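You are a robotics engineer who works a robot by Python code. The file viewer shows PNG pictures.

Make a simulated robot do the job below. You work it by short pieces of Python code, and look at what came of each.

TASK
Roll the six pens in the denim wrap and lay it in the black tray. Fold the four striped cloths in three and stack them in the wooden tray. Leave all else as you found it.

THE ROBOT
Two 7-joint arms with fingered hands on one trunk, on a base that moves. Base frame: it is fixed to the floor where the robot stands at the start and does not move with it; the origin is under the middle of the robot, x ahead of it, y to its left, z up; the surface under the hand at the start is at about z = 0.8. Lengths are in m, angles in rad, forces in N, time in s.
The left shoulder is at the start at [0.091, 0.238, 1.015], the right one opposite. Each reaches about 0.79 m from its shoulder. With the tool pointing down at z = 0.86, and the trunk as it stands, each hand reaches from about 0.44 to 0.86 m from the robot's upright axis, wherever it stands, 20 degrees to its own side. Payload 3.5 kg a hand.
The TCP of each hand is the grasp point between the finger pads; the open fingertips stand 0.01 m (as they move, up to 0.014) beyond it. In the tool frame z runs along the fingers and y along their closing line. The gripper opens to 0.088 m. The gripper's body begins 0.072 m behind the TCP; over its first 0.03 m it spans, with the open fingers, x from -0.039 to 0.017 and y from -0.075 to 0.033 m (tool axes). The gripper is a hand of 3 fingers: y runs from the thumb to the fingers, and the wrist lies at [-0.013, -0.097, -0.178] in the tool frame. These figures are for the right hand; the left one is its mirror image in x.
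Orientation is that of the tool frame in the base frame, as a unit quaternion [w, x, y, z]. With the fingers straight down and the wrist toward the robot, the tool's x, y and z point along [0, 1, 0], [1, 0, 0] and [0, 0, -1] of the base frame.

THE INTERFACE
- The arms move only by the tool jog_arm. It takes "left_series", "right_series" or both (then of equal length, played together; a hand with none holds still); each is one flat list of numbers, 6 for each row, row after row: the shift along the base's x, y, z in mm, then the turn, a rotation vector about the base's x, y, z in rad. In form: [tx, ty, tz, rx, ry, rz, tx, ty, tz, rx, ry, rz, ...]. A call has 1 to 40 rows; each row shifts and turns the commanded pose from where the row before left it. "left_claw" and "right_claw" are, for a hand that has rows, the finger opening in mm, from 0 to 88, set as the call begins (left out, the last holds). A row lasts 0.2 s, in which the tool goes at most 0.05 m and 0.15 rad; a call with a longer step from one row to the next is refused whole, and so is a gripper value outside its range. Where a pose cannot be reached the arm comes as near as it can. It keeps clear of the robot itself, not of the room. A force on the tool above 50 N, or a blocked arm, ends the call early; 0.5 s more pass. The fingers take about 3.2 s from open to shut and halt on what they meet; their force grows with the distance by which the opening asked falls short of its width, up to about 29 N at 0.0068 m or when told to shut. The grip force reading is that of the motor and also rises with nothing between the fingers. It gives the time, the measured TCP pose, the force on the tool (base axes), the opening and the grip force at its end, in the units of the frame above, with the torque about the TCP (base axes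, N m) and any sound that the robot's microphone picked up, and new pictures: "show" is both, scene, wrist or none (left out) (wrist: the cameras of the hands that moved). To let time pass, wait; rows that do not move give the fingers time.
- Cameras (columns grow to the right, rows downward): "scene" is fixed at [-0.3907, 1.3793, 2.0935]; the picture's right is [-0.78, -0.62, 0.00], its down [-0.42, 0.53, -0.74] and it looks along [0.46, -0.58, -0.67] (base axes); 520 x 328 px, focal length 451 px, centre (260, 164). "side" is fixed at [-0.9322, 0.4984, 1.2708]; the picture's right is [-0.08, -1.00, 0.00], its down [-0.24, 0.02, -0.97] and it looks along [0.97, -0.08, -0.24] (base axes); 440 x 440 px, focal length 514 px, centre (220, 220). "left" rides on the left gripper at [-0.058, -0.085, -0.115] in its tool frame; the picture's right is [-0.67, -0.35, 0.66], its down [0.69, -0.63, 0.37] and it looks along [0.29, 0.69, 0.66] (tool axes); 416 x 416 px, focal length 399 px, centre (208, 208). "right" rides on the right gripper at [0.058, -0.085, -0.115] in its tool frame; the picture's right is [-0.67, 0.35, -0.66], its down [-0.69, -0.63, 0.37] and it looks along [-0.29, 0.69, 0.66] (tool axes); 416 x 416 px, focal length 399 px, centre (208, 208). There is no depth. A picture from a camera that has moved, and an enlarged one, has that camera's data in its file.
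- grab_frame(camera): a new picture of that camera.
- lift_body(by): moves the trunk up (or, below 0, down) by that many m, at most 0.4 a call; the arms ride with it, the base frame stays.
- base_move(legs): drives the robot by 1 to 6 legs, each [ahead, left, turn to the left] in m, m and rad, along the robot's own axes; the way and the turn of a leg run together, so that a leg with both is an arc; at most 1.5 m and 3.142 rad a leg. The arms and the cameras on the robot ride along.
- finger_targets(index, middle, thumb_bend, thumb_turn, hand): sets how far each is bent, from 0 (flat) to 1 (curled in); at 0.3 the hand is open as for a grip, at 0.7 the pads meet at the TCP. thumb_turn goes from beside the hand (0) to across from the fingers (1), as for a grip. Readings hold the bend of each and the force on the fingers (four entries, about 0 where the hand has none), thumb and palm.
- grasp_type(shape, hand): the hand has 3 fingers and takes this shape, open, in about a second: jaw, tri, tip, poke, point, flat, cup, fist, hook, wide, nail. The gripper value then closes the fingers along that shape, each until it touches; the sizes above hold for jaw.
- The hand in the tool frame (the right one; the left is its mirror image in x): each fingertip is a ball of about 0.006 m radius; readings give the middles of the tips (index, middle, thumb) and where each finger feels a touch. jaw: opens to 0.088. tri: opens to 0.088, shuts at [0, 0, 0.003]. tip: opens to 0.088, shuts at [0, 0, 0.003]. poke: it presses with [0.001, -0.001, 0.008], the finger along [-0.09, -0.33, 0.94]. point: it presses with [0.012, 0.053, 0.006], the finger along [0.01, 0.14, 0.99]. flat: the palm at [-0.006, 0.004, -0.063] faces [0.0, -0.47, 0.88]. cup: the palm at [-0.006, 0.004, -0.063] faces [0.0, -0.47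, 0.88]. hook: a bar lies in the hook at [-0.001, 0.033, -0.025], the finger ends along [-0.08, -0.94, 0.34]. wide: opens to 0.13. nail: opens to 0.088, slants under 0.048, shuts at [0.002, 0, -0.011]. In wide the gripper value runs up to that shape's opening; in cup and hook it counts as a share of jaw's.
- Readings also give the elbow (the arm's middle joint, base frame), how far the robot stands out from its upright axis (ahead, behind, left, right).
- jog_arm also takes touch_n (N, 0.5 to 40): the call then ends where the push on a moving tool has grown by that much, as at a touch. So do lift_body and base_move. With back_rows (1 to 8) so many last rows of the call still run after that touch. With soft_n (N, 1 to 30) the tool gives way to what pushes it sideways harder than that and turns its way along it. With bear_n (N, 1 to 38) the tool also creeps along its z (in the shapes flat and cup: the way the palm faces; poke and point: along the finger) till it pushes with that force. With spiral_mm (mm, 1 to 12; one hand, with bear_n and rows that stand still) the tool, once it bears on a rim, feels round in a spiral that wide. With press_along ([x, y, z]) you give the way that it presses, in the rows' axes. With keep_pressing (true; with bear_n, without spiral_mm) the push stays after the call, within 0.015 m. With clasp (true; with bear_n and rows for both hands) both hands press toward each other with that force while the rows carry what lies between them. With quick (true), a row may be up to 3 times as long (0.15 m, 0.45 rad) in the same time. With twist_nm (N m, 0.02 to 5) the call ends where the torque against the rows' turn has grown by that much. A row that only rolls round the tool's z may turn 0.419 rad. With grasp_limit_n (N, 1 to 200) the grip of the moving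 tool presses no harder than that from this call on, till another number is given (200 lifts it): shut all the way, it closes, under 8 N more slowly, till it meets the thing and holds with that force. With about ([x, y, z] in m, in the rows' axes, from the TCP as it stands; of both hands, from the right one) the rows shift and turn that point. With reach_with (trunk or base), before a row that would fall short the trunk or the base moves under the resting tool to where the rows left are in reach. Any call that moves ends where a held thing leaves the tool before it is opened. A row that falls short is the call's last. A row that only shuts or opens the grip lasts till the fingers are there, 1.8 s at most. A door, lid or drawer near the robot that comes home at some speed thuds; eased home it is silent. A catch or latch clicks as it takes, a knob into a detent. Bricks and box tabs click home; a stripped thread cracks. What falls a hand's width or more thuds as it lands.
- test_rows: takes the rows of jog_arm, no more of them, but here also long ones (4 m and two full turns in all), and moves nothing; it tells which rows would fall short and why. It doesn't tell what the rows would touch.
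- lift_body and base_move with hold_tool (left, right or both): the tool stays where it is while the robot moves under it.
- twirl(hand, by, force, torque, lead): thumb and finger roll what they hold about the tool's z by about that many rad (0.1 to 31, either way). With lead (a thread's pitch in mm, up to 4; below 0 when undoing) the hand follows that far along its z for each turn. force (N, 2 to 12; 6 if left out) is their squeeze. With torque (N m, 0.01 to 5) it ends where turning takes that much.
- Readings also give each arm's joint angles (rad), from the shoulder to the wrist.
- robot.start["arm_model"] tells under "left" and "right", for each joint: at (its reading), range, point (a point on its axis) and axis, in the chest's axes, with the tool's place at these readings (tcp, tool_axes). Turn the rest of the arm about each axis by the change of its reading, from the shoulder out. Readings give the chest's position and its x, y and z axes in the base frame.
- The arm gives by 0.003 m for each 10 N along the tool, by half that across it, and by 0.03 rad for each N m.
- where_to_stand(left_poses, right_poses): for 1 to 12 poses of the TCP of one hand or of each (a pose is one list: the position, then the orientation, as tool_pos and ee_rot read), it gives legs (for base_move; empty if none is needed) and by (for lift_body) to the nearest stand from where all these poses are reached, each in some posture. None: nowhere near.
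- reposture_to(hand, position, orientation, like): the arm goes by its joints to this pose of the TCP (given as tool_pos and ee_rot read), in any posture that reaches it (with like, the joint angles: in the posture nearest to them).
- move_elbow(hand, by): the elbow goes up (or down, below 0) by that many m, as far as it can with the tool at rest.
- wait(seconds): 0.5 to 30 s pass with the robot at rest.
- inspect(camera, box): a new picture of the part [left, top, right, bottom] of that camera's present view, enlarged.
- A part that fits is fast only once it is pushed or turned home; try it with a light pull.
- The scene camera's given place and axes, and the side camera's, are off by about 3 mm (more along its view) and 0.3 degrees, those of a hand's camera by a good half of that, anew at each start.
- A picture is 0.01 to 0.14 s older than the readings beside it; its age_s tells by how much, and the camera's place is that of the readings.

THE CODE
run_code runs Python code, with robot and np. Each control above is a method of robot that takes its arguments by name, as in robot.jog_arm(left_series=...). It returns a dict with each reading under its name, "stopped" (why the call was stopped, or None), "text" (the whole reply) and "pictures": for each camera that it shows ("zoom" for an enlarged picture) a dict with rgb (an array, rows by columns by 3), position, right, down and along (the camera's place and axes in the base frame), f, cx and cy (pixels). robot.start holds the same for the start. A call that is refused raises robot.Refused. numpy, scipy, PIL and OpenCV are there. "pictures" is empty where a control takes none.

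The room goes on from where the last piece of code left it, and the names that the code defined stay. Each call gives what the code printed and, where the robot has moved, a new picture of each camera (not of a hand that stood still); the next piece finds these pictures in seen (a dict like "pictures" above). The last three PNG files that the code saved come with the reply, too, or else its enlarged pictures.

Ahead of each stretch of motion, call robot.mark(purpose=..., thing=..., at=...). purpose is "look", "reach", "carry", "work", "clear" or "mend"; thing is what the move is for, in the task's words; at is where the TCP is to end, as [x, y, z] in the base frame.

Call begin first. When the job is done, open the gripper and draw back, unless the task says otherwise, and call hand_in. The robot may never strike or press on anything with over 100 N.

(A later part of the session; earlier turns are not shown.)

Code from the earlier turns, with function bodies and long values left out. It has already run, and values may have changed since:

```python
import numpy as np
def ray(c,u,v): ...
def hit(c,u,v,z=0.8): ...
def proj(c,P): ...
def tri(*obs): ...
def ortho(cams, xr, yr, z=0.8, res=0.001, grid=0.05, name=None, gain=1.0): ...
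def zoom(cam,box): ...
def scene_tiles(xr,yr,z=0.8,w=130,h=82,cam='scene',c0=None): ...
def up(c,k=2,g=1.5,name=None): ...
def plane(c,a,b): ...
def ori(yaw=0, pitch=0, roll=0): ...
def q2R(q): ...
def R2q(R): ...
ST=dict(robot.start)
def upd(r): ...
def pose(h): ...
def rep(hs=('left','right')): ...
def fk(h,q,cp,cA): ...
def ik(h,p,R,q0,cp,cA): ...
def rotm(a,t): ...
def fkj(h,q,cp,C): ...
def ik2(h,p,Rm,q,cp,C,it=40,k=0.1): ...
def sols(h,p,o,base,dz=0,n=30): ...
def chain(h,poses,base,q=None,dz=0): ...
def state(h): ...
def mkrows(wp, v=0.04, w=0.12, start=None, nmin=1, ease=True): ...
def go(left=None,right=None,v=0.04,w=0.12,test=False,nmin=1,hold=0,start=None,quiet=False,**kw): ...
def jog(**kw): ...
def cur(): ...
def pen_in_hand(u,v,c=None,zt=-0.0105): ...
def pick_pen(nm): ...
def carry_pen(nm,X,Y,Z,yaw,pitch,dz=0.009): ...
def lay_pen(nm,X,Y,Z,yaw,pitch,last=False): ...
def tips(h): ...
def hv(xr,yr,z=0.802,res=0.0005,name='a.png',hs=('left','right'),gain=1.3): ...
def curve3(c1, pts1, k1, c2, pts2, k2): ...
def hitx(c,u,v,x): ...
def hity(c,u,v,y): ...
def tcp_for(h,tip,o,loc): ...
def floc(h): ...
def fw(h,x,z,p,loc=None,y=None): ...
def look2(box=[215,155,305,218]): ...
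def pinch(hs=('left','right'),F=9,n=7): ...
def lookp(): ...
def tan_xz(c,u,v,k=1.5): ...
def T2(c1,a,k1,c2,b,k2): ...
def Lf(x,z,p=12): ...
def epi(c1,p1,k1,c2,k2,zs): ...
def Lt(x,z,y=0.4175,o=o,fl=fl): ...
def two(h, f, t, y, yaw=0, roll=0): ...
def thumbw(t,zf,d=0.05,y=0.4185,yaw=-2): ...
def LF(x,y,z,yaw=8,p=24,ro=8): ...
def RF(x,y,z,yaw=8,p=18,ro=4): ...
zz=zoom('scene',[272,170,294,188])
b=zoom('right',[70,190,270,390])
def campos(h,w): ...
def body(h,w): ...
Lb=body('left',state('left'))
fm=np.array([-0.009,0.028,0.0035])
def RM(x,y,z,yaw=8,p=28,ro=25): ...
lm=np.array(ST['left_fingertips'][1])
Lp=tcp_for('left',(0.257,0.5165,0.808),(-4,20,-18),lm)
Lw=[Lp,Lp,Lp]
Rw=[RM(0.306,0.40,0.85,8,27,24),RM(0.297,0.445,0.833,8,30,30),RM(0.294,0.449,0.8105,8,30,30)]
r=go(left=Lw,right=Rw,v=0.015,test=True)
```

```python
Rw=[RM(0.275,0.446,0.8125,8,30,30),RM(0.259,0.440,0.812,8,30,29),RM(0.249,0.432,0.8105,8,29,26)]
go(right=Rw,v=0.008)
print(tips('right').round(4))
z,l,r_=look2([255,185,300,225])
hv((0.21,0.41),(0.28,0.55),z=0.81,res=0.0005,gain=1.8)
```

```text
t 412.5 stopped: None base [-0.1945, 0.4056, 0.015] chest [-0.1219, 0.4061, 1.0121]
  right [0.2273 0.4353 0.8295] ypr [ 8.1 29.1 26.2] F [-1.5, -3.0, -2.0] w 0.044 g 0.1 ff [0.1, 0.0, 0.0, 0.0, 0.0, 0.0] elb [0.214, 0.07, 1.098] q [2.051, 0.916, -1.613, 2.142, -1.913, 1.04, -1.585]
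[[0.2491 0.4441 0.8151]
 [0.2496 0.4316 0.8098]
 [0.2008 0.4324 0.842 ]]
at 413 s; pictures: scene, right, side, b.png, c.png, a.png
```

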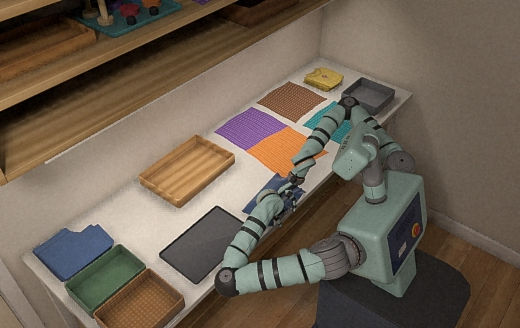

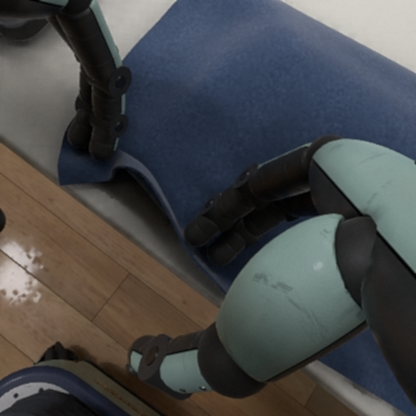

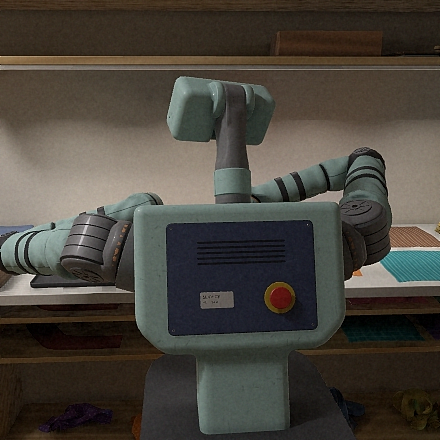

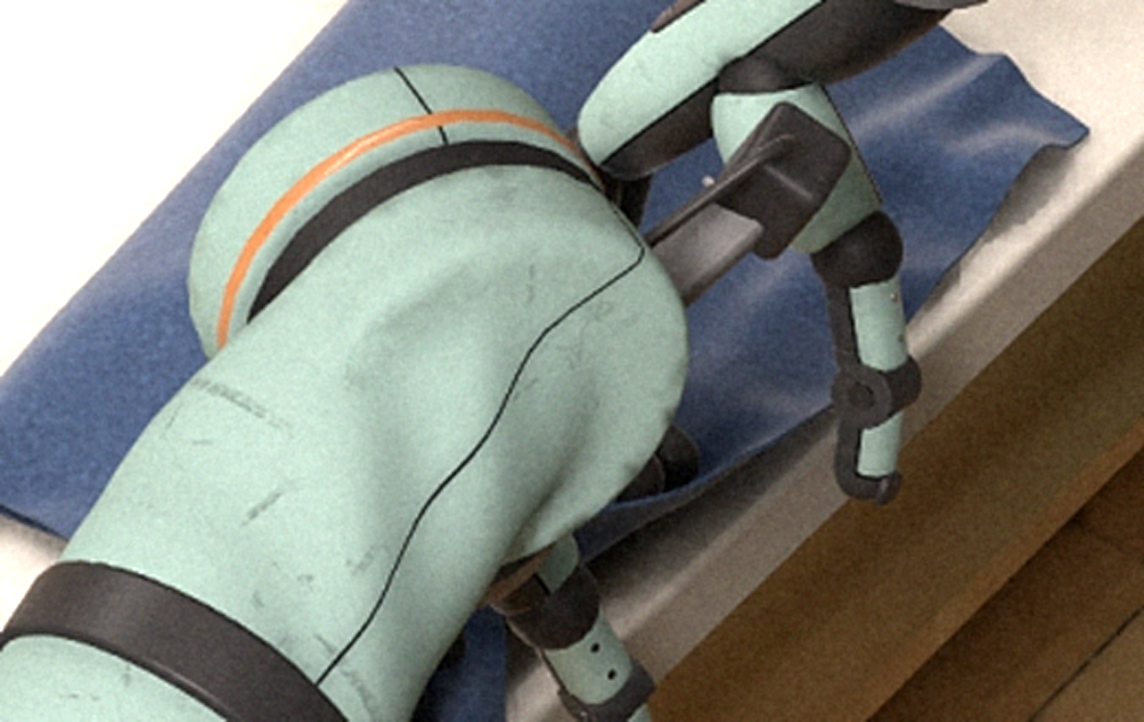

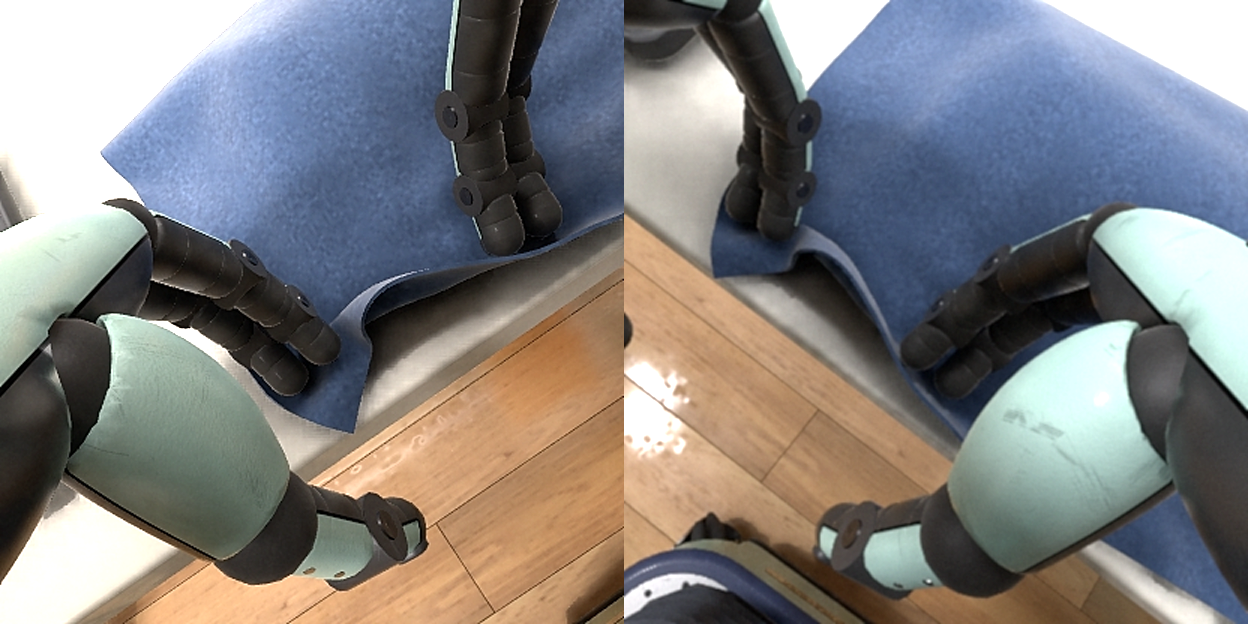

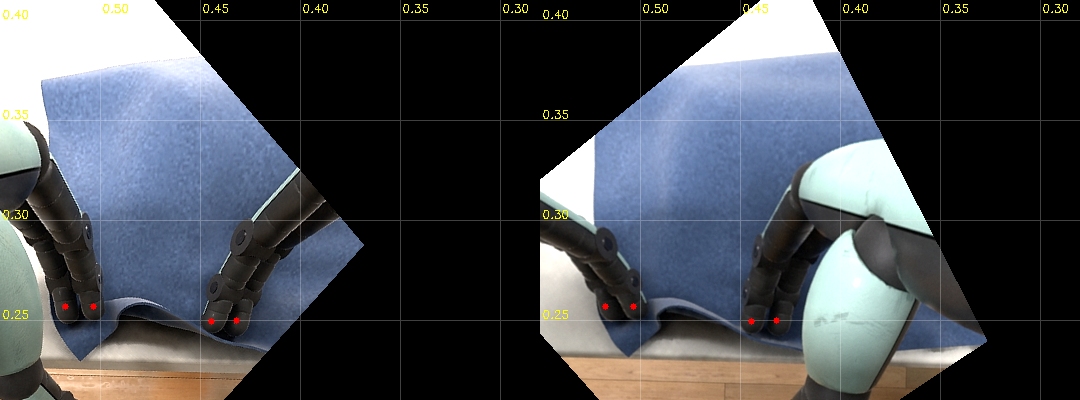

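```python
s=state('left')
go(left=[(s[0]-0.002,s[1]+0.013,s[2],s[3],s[4],s[5]+4)],v=0.004)
z,l,r_=look2([255,185,300,225])
```

```text
t 413.9 stopped: None base [-0.1945, 0.4056, 0.015] chest [-0.1218, 0.406, 1.0121]
  left [0.2291 0.5227 0.8231] ypr [ -4.1  20.  -14.4] F [0.0, -1.7, 1.5] w 0.044 g 0.0 ff [0.0, 0.1, 0.2, 0.0, 0.0, 0.0] elb [0.139, 0.854, 0.948] q [1.25, 1.1, -0.742, 2.379, 1.868, -1.899, 2.096]
at 414 s; pictures: scene, left, side, b.png, c.png
```

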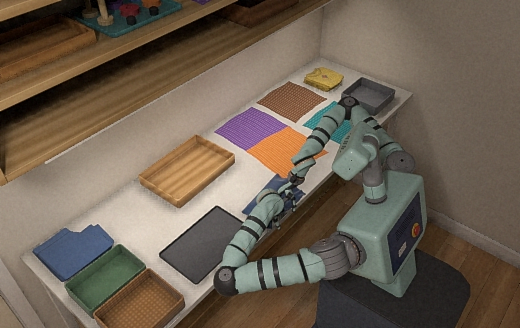

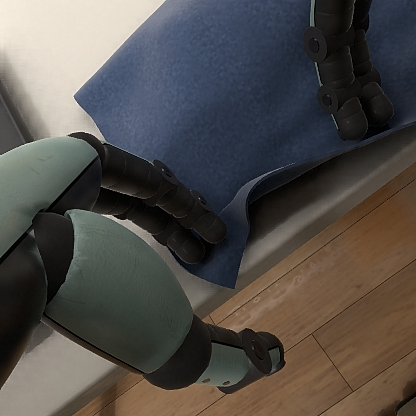

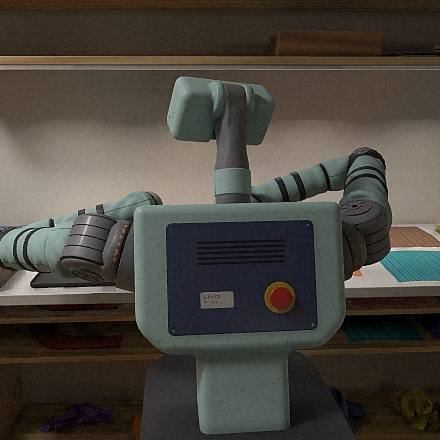

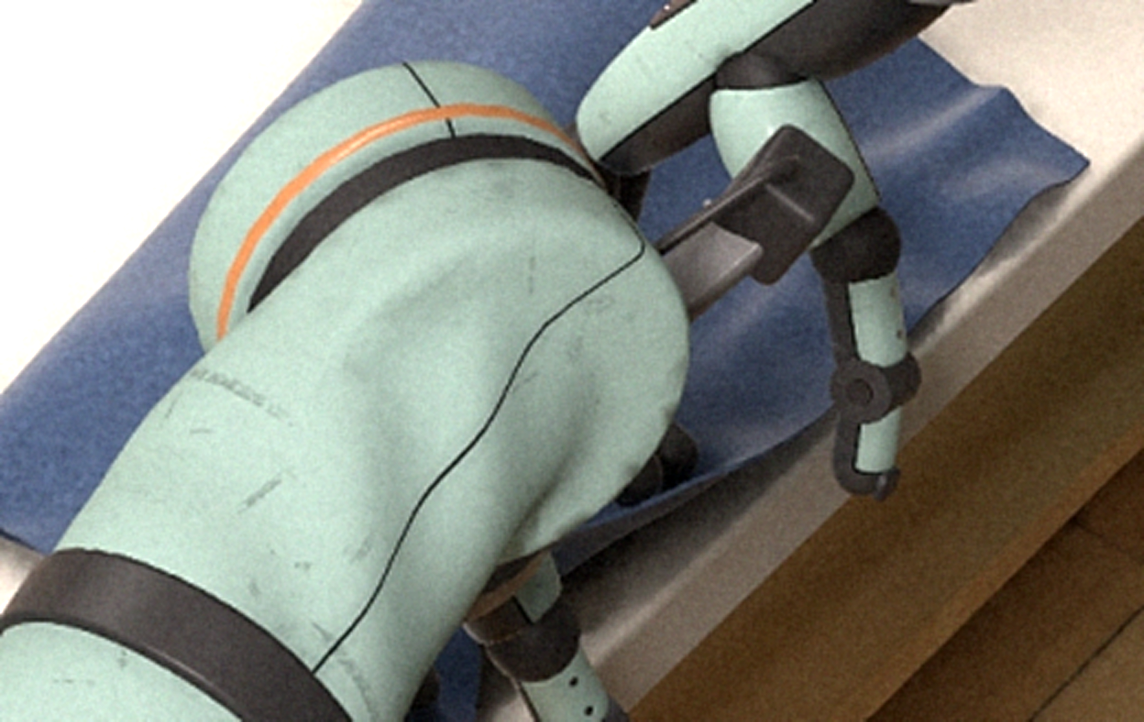

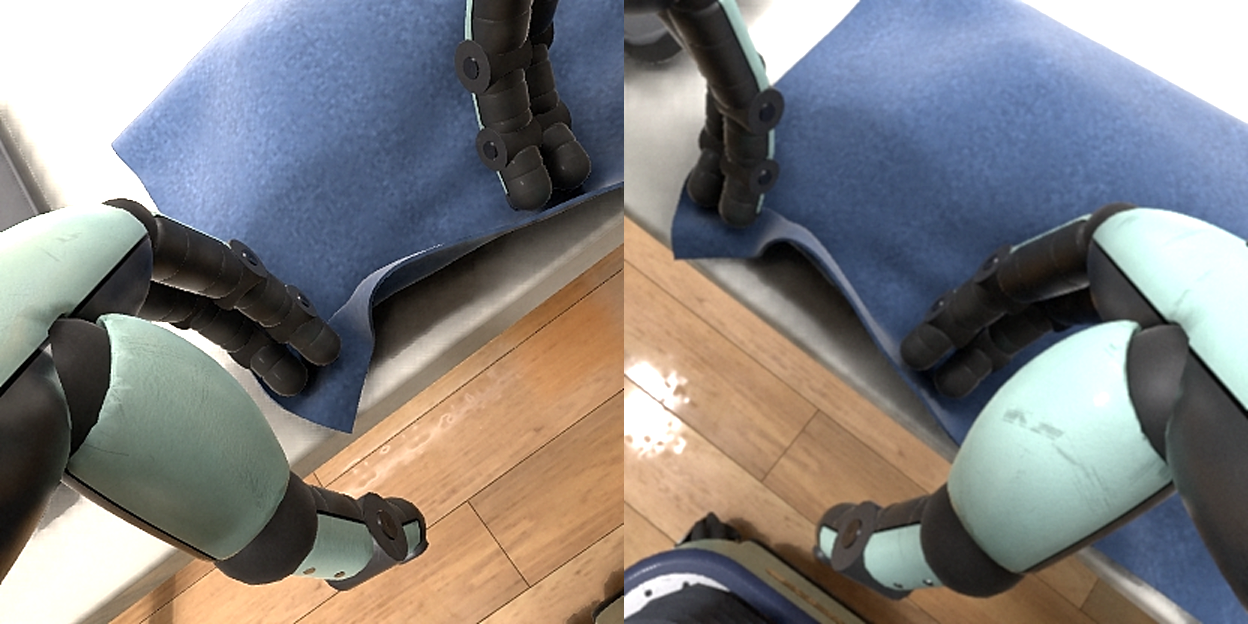

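```python
fl=np.array([0.0025,0.028,0.0035])
Lw=[LF(0.262,0.520,0.826,-3,20,-12),LF(0.274,0.495,0.826,2,21,-5),LF(0.268,0.487,0.814,4,22,-2),LF(0.253,0.486,0.811,4,23,0),LF(0.243,0.486,0.8078,4,23,0)]
Rw=[RM(0.255,0.41,0.835,8,28,24),RM(0.285,0.32,0.865,7,22,16),RM(0.32,0.24,0.885,5,14,10),RM(0.345,0.19,0.89,4,8,8),RM(0.35,0.18,0.89,4,7,8)]
r=go(left=Lw,right=Rw,v=0.028,test=True)
if 'every row is in reach' in r['text']:
    go(left=Lw[:2],right=Rw[:2],v=0.03,quiet=True)
    go(left=Lw[2:],right=Rw[2:],v=0.03,nmin=8,hold=1)
    print(tips('left').round(4))
    z,l,r_=look2([250,165,305,222])
    hv((0.21,0.41),(0.28,0.55),z=0.81,res=0.0005,gain=1.8,hs=('left',))
```

```text
12 rows: every row is in reach
left fingertips at the last pose, as now bent (base frame): [[0.244, 0.477, 0.808], [0.243, 0.491, 0.808], [0.191, 0.479, 0.83]]
right fingertips at the last pose, as now bent (base frame): [[0.348, 0.194, 0.892], [0.35, 0.18, 0.89], [0.293, 0.185, 0.899]]
t 419.2 stopped: None base [-0.1945, 0.4056, 0.015] chest [-0.1217, 0.4049, 1.0119]
  left [0.2193 0.481  0.8224] ypr [ 4.1 23.  -0. ] F [1.4, -0.6, 0.1] w 0.044 g 0.1 ff [0.0, 0.0, 0.0, 0.0, 0.0, 0.0] elb [0.202, 0.779, 0.998] q [1.63, 0.902, -1.098, 2.272, 2.063, -2.126, 2.473]
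  right [0.3222 0.1868 0.8979] ypr [4.4 7.2 8.3] F [-0.1, -1.8, -0.5] w 0.044 g 0.1 ff [0.0, 0.0, 0.0, 0.0, 0.0, 0.0] elb [0.069, -0.078, 1.128] q [2.208, 1.618, -1.751, 2.213, -1.986, 1.173, -2.34]
[[0.2439 0.4778 0.808 ]
 [0.243  0.4926 0.8093]
 [0.1921 0.4787 0.8305]]
at 419 s; pictures: scene, right, left, side, b.png, c.png, a.png
```

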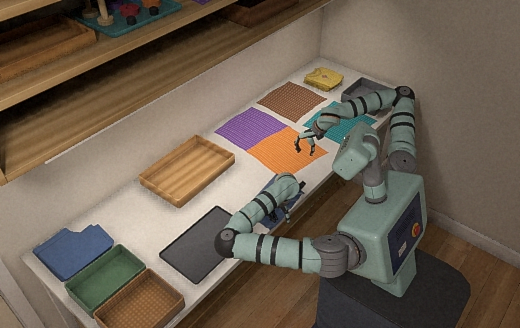

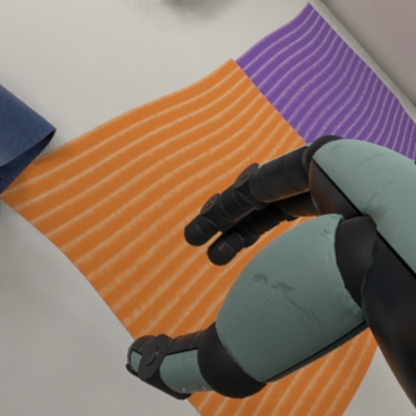

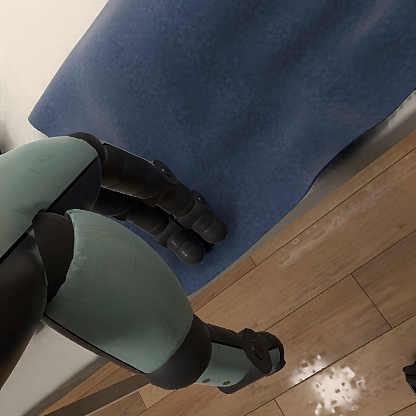

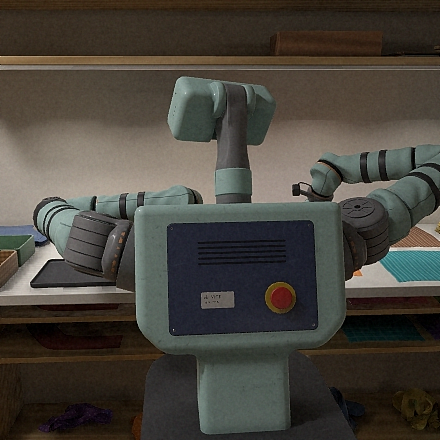

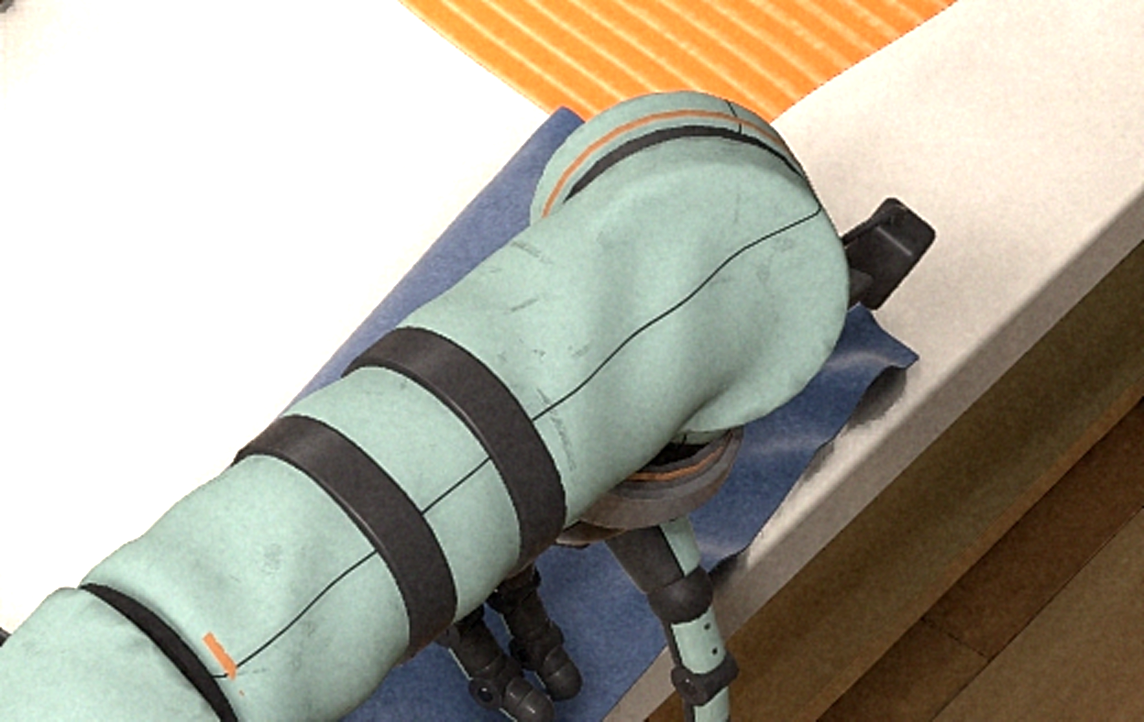

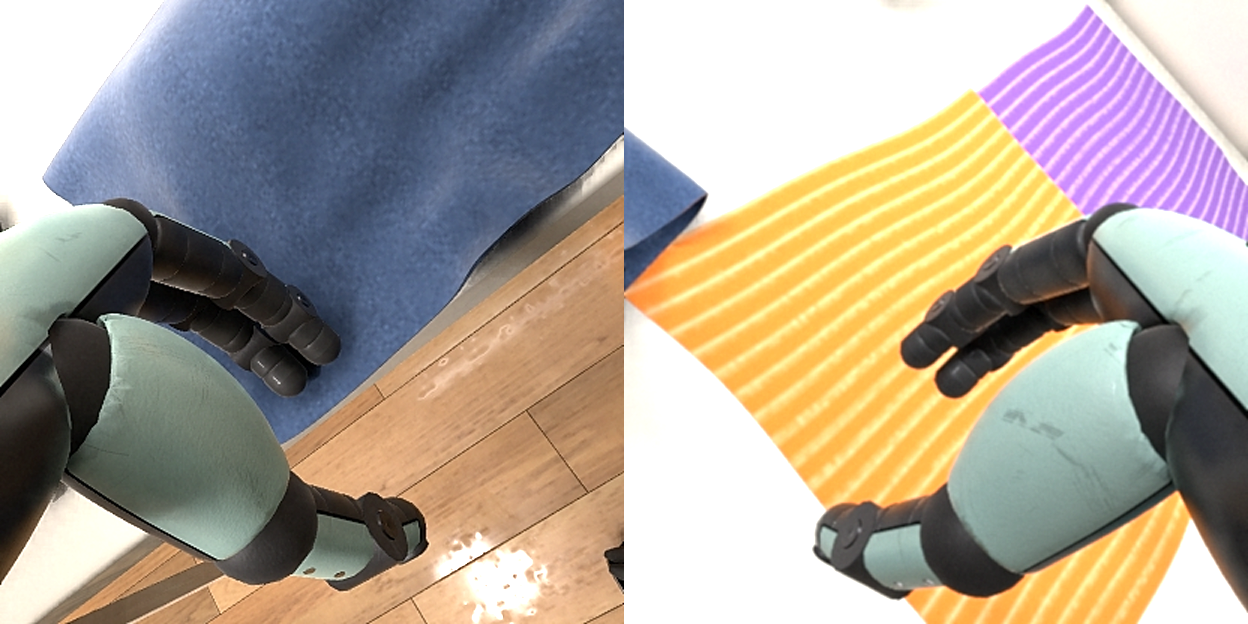

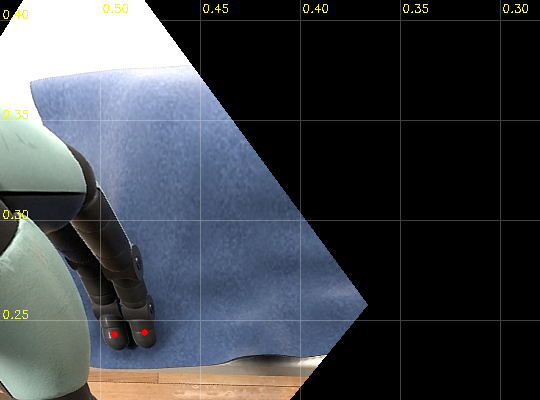

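```python
import inspect as _i
rep()
```

```text
t 419.2 stopped: None base [-0.1945, 0.4056, 0.015] chest [-0.1217, 0.4049, 1.0119]
  left [0.2193 0.481  0.8224] ypr [ 4.1 23.  -0. ] F [1.4, -0.6, 0.1] w 0.044 g 0.1 ff [0.0, 0.0, 0.0, 0.0, 0.0, 0.0] elb [0.202, 0.779, 0.998] q [1.63, 0.902, -1.098, 2.272, 2.063, -2.126, 2.473]
  right [0.3222 0.1868 0.8979] ypr [4.4 7.2 8.3] F [-0.1, -1.8, -0.5] w 0.044 g 0.1 ff [0.0, 0.0, 0.0, 0.0, 0.0, 0.0] elb [0.069, -0.078, 1.128] q [2.208, 1.618, -1.751, 2.213, -1.986, 1.173, -2.34]
at 419 s; pictures: none, as the robot has not moved
```

```python
z,l,r_=look2()
s=robot.grab_frame(camera='scene')['pictures']['scene'];up(s,2,1.3,'a.png')
```

```text
at 419 s; pictures: b.png, c.png, a.png
```

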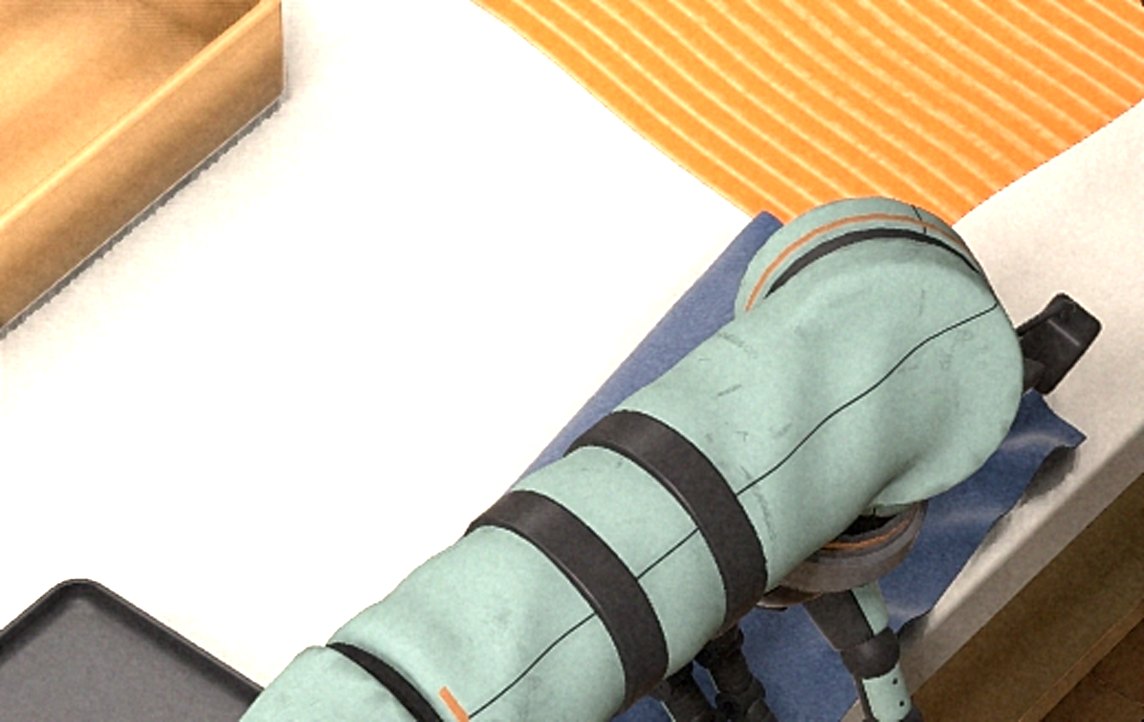

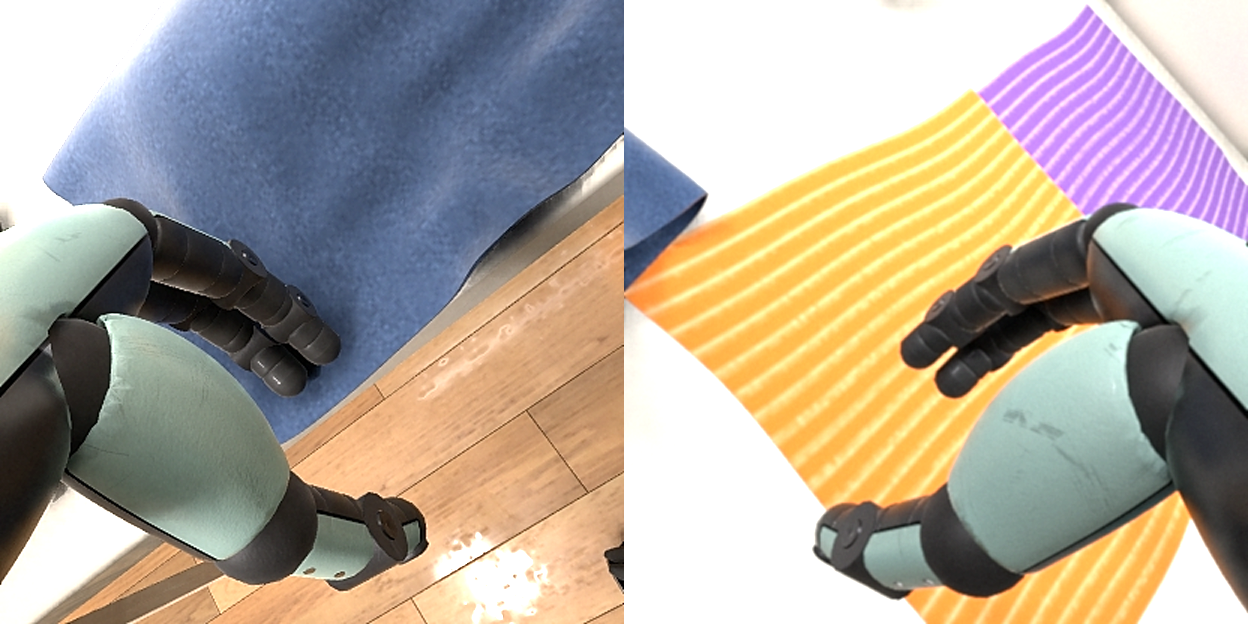

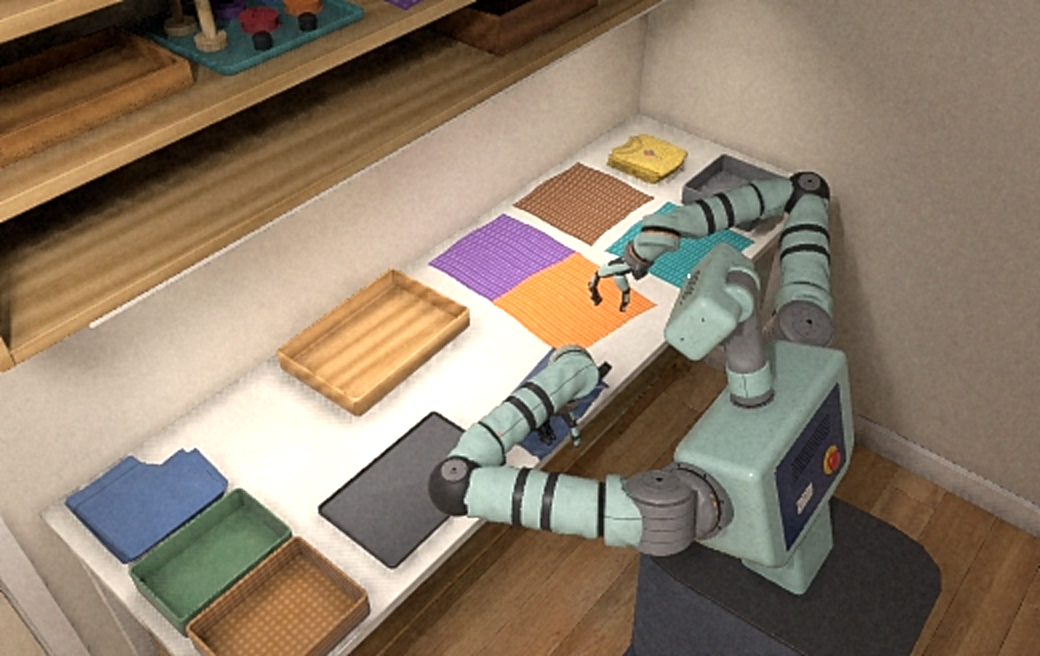

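```python
wp=[(0.2193,0.481,0.845,4,23,0),(0.29,0.44,0.875,5,10,0),(0.348,0.405,0.865,5,0,0)]
go(left=wp+[(0.348,0.405,0.813,5,0,0),(0.348,0.405,0.92,5,0,0),(0.45,0.714,0.92,-1.5,0,0),(0.375,0.714,0.82,-1.5,15,0)],test=True)
robot.mark(purpose='reach',thing='denim wrap with the six pens',at=[0.348,0.405,0.865])
go(left=wp,left_claw=84,v=0.03)
z,l,r_=look2([225,150,315,225])
hv((0.2,0.44),(0.26,0.56),z=0.812,hs=('left',))
```

```text
25 rows: every row is in reach
left fingertips at the last pose, as now bent (base frame): [[0.401, 0.709, 0.81], [0.401, 0.724, 0.81], [0.346, 0.716, 0.824]]
t 421.6 stopped: None base [-0.1945, 0.4056, 0.015] chest [-0.1216, 0.4046, 1.0122]
  left [0.3481 0.4052 0.8642] ypr [4.9 0.2 0.1] F [0.2, 0.1, 0.4] w 0.0799 g 0.0 ff [0.1, 0.1, 0.0, 0.1, 0.0, 0.0] elb [0.231, 0.693, 1.0] q [1.737, 0.621, -1.098, 1.899, 1.695, -2.232, 2.379]
at 422 s; pictures: scene, left, side, b.png, c.png, a.png
```

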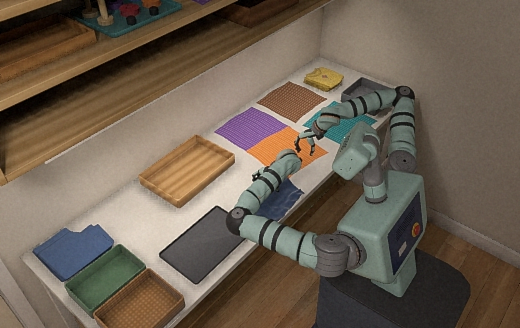

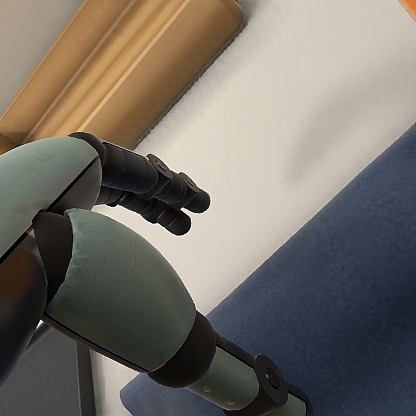

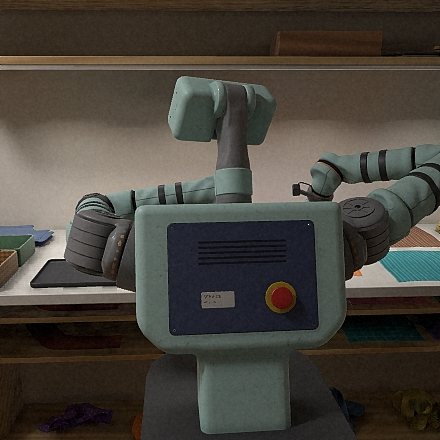

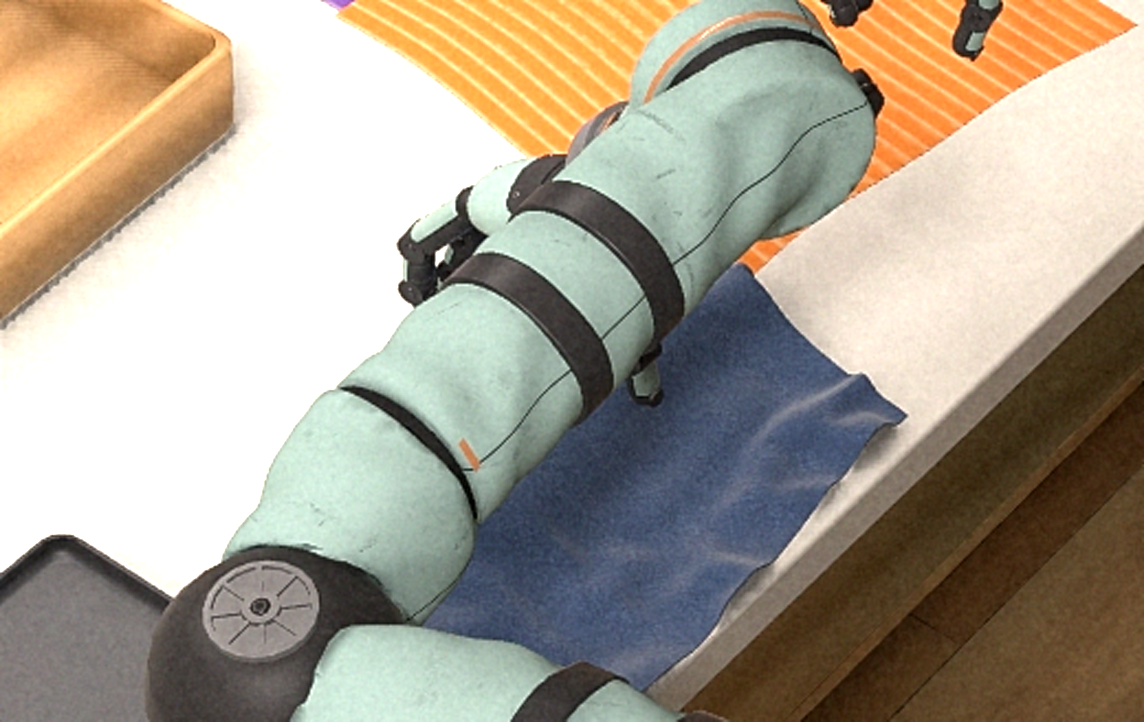

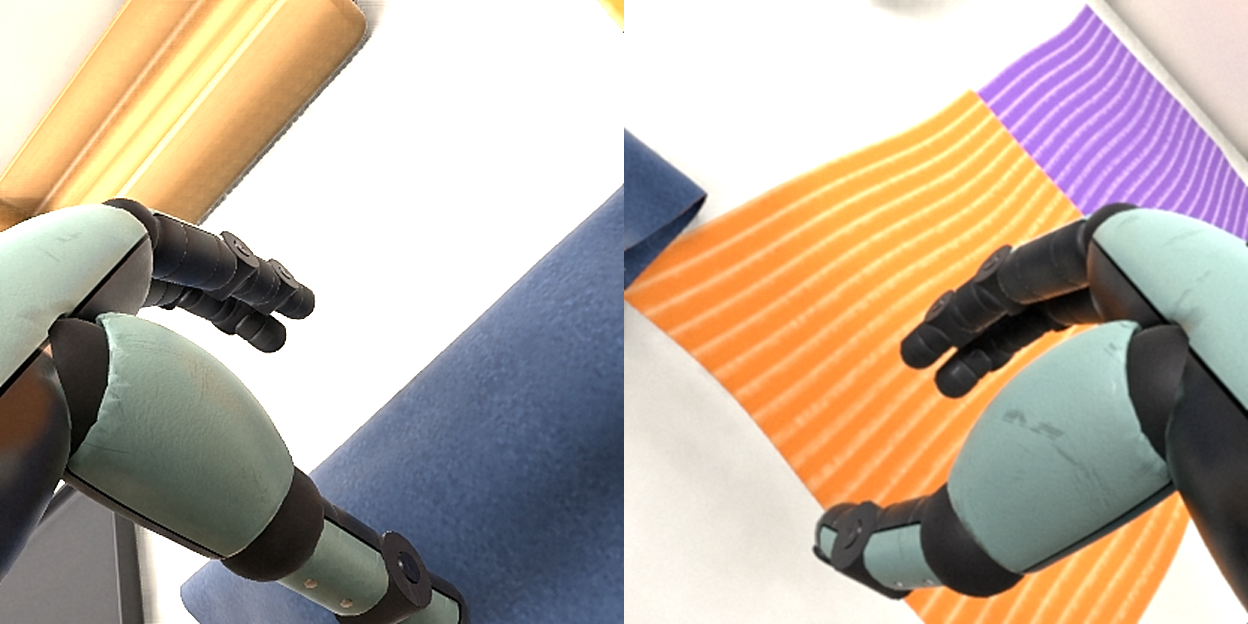

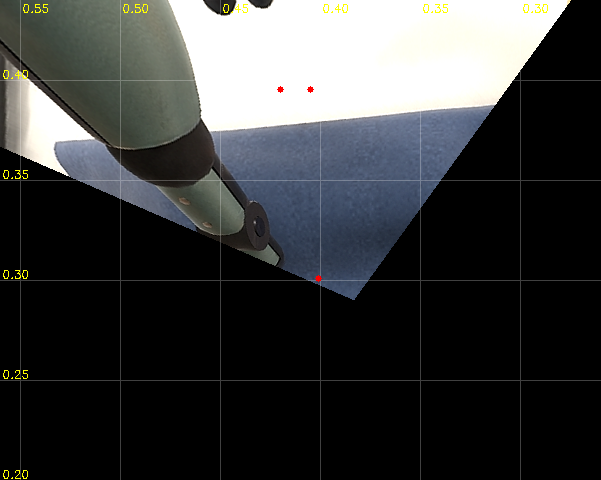

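```python
robot.mark(purpose='reach',thing='denim wrap with the six pens',at=[0.342,0.403,0.813])
go(left=[(0.351,0.403,0.835,5,0,0),(0.351,0.403,0.8135,5,0,0)],v=0.01)
print(tips('left').round(4))
go(left=[(0.341,0.4022,0.8135,5,0,0)],nmin=9,hold=2,left_claw=32,grasp_limit_n=10)
print(tips('left').round(4))
z,l,r_=look2([225,150,315,225])
```

```text
t 423.5 stopped: None base [-0.1945, 0.4056, 0.015] chest [-0.1216, 0.4045, 1.0123]
  left [0.3507 0.4031 0.8136] ypr [ 5.1 -0.3 -0. ] F [0.7, -0.5, 0.5] w 0.0799 g 0.0 ff [0.0, 0.1, 0.1, 0.1, 0.0, 0.0] elb [0.227, 0.693, 0.963] q [1.63, 0.586, -1.141, 1.89, 1.517, -2.161, 2.344]
[[0.398  0.4027 0.8114]
 [0.3978 0.4175 0.8102]
 [0.3034 0.3984 0.8113]]
t 426.8 stopped: None base [-0.1945, 0.4056, 0.015] chest [-0.1218, 0.4046, 1.0123]
  left [0.3413 0.4025 0.8136] ypr [ 5.1  0.1 -0.2] F [2.6, 0.8, 0.6] w 0.0422 g 10.3 ff [4.9, 3.6, 0.0, 0.1, 4.8, 0.0] elb [0.227, 0.694, 0.965] q [1.635, 0.59, -1.15, 1.918, 1.543, -2.178, 2.382]
[[0.3662 0.3996 0.8106]
 [0.3647 0.4134 0.8106]
 [0.3095 0.3995 0.8115]]
at 428 s; pictures: scene, left, side, b.png, c.png
```

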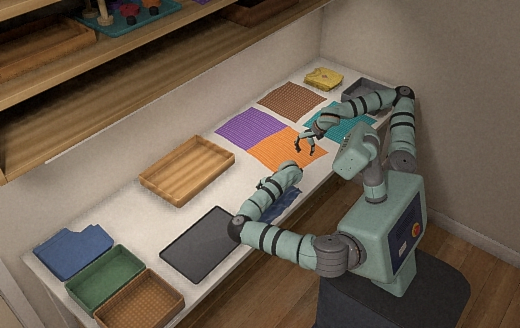

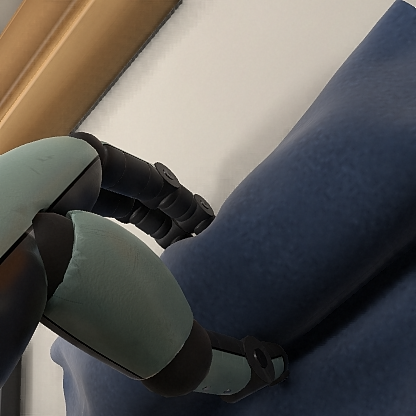

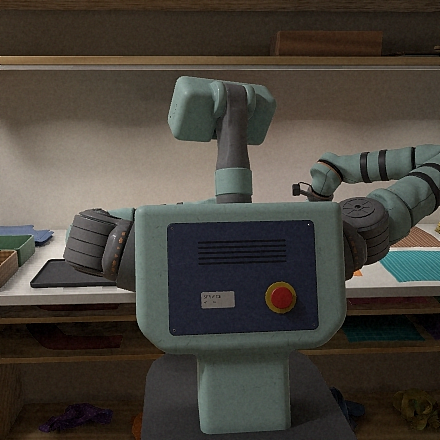

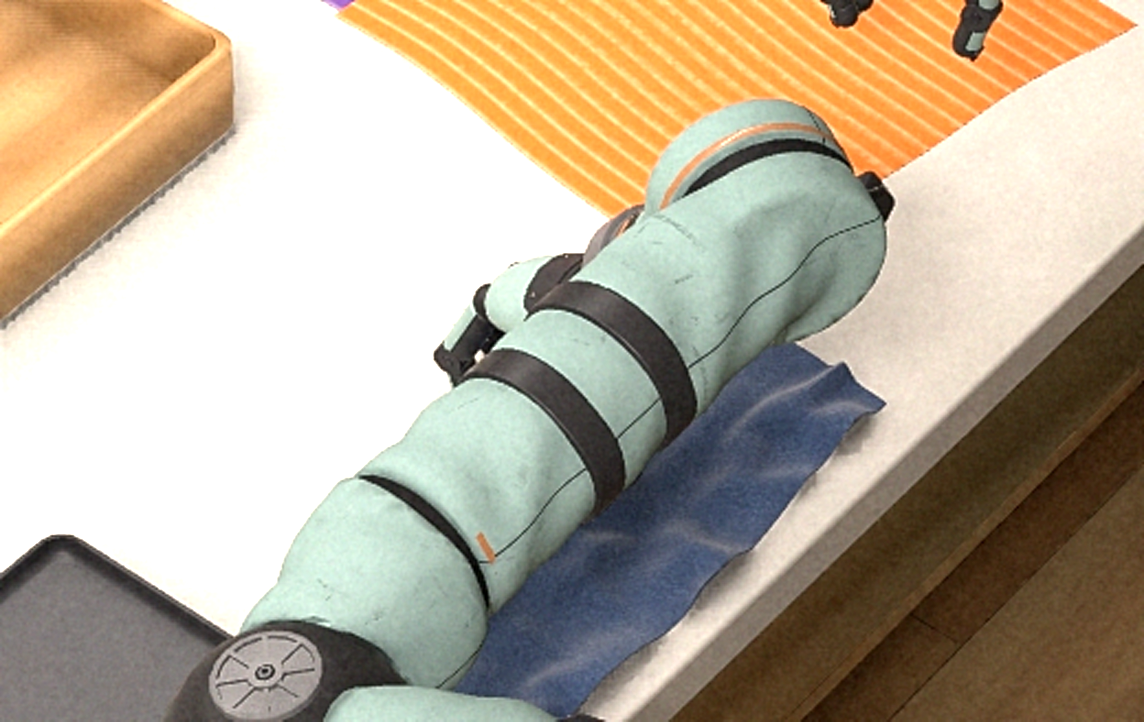

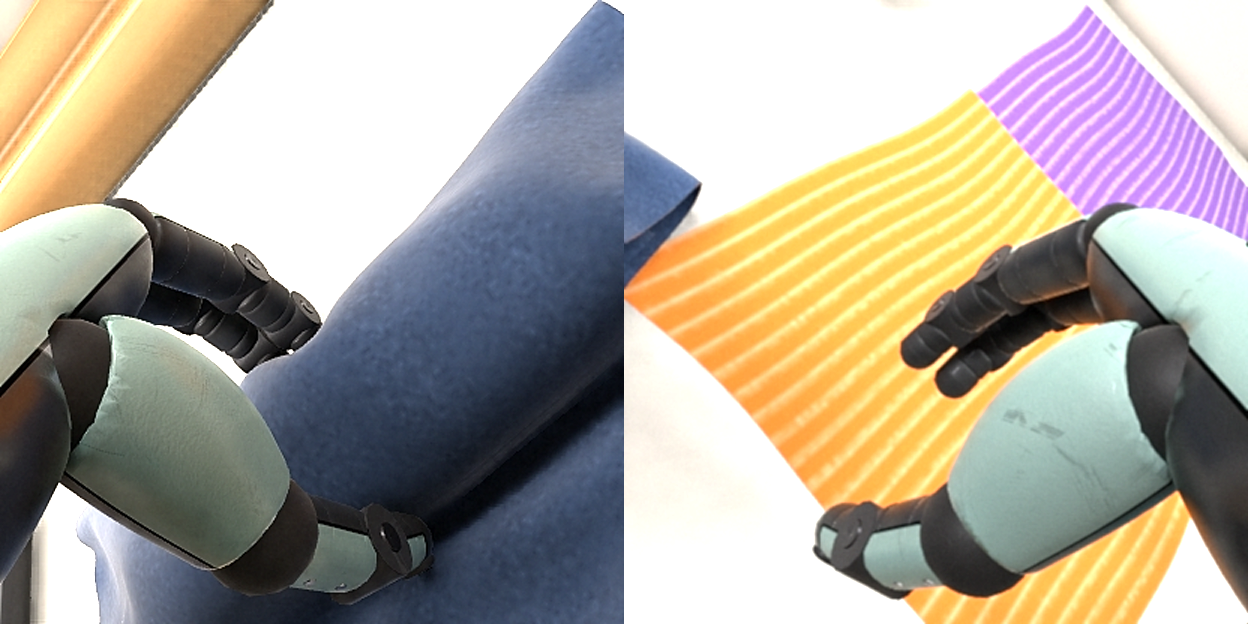

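```python
robot.mark(purpose='carry',thing='denim wrap with the six pens',at=[0.335,0.402,0.90])
go(left=[(0.341,0.4022,0.8135,5,0,0),(0.340,0.402,0.84,5,0,0)],v=0.005,nmin=2,left_claw=15,grasp_limit_n=11)
print(tips('left').round(4))
z,l,r_=look2([225,150,315,225])
```

```text
t 430.4 stopped: None base [-0.1945, 0.4056, 0.015] chest [-0.1218, 0.4045, 1.0126]
  left [0.3397 0.4026 0.8402] ypr [ 4.8 -0.1  0.1] F [0.6, -0.3, -5.3] w 0.0411 g 11.4 ff [4.8, 3.9, 0.1, 0.0, 8.9, 0.0] elb [0.23, 0.693, 0.983] q [1.688, 0.604, -1.124, 1.929, 1.632, -2.227, 2.403]
[[0.3644 0.4007 0.836 ]
 [0.3632 0.4137 0.8363]
 [0.3075 0.3995 0.8372]]
at 432 s; pictures: scene, left, side, b.png, c.png
```

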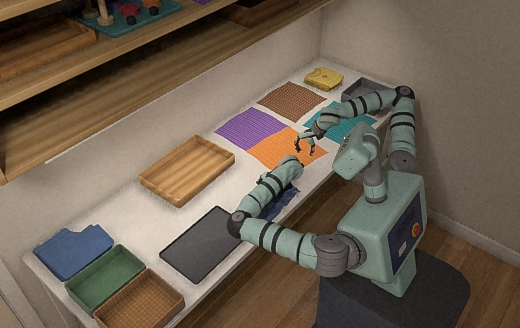

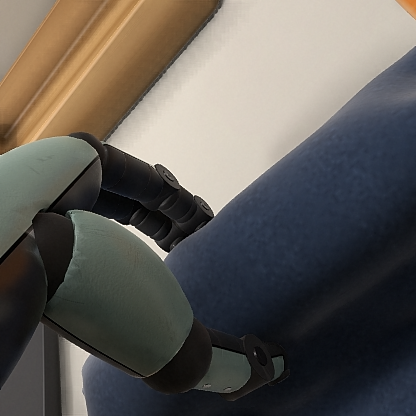

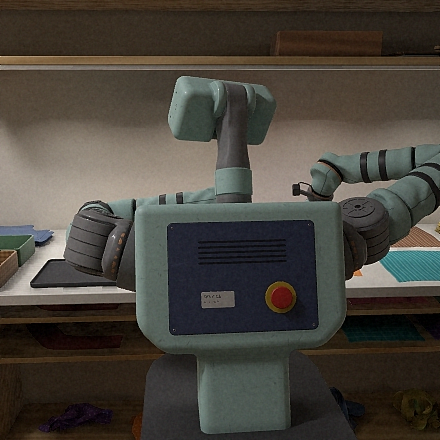

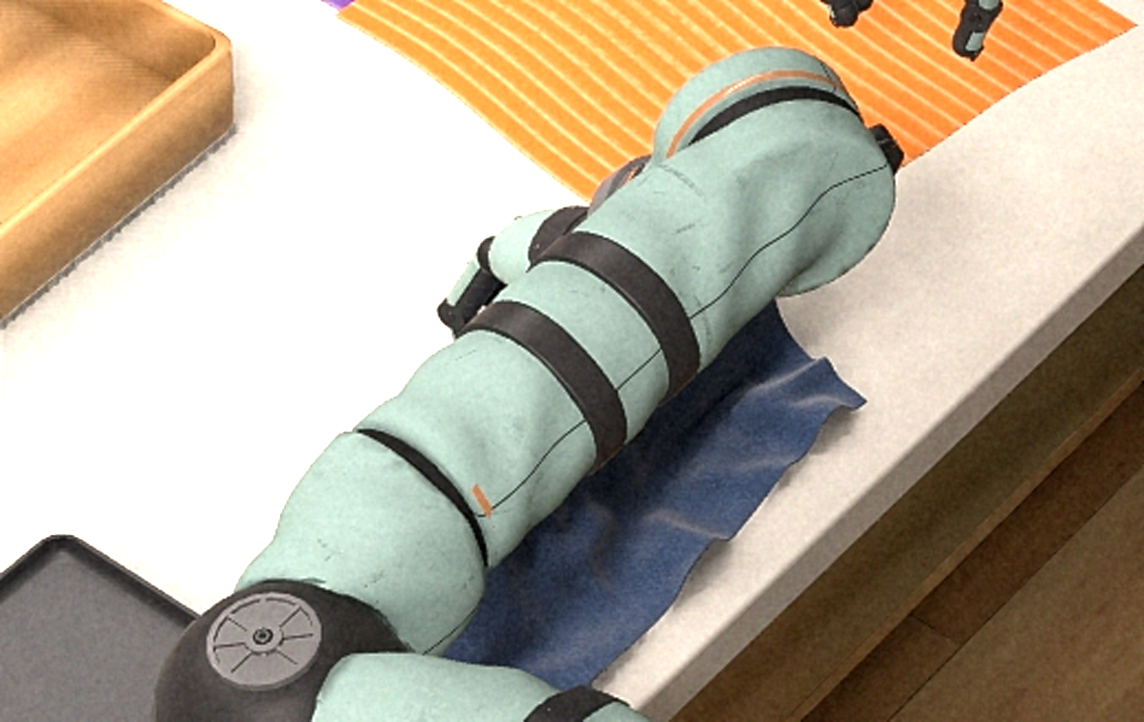

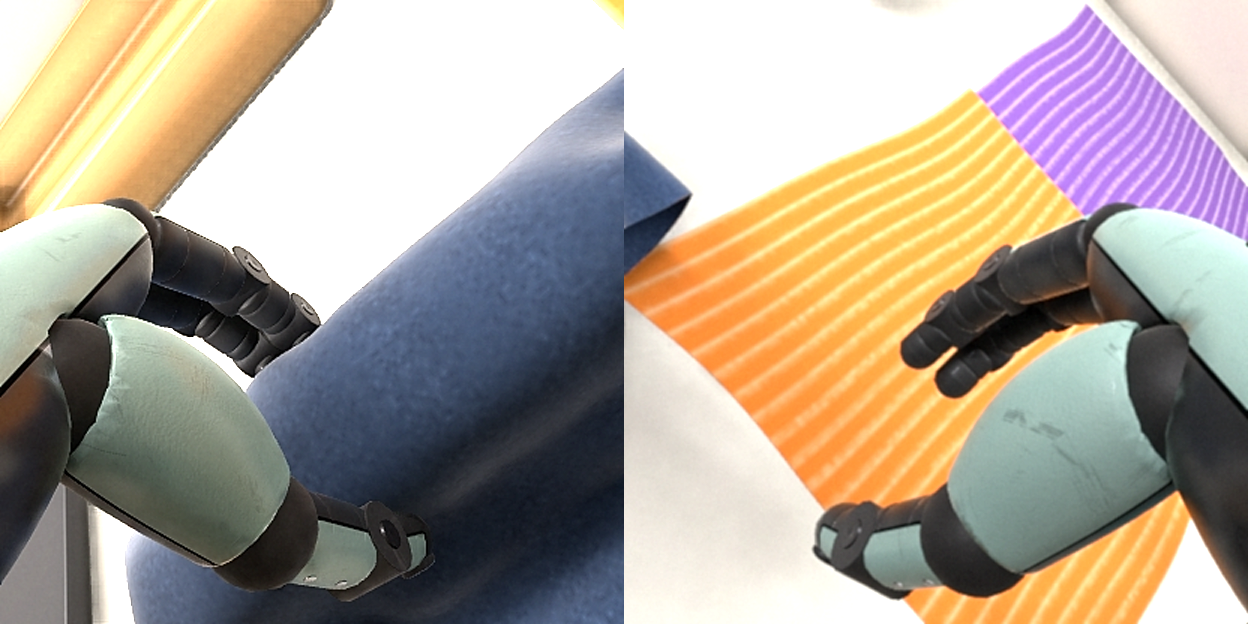

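```python
go(left=[(0.345,0.402,0.88,5,0,0),(0.365,0.402,0.925,4,0,0)],v=0.008,hold=2)
print(tips('left').round(4))
z,l,r_=look2([225,130,315,225])
```

```text
t 438.0 stopped: None base [-0.1945, 0.4056, 0.015] chest [-0.1215, 0.4045, 1.0122]
  left [0.3658 0.4017 0.9252] ypr [ 4.2 -0.   0.2] F [-0.6, -1.6, -3.6] w 0.0411 g 11.3 ff [5.1, 4.4, 0.0, 0.0, 8.9, 0.0] elb [0.233, 0.685, 1.036] q [1.852, 0.627, -1.031, 1.794, 1.813, -2.264, 2.295]
[[0.39   0.3985 0.922 ]
 [0.3891 0.4127 0.9227]
 [0.3335 0.3989 0.9222]]
at 439 s; pictures: scene, left, side, b.png, c.png
```

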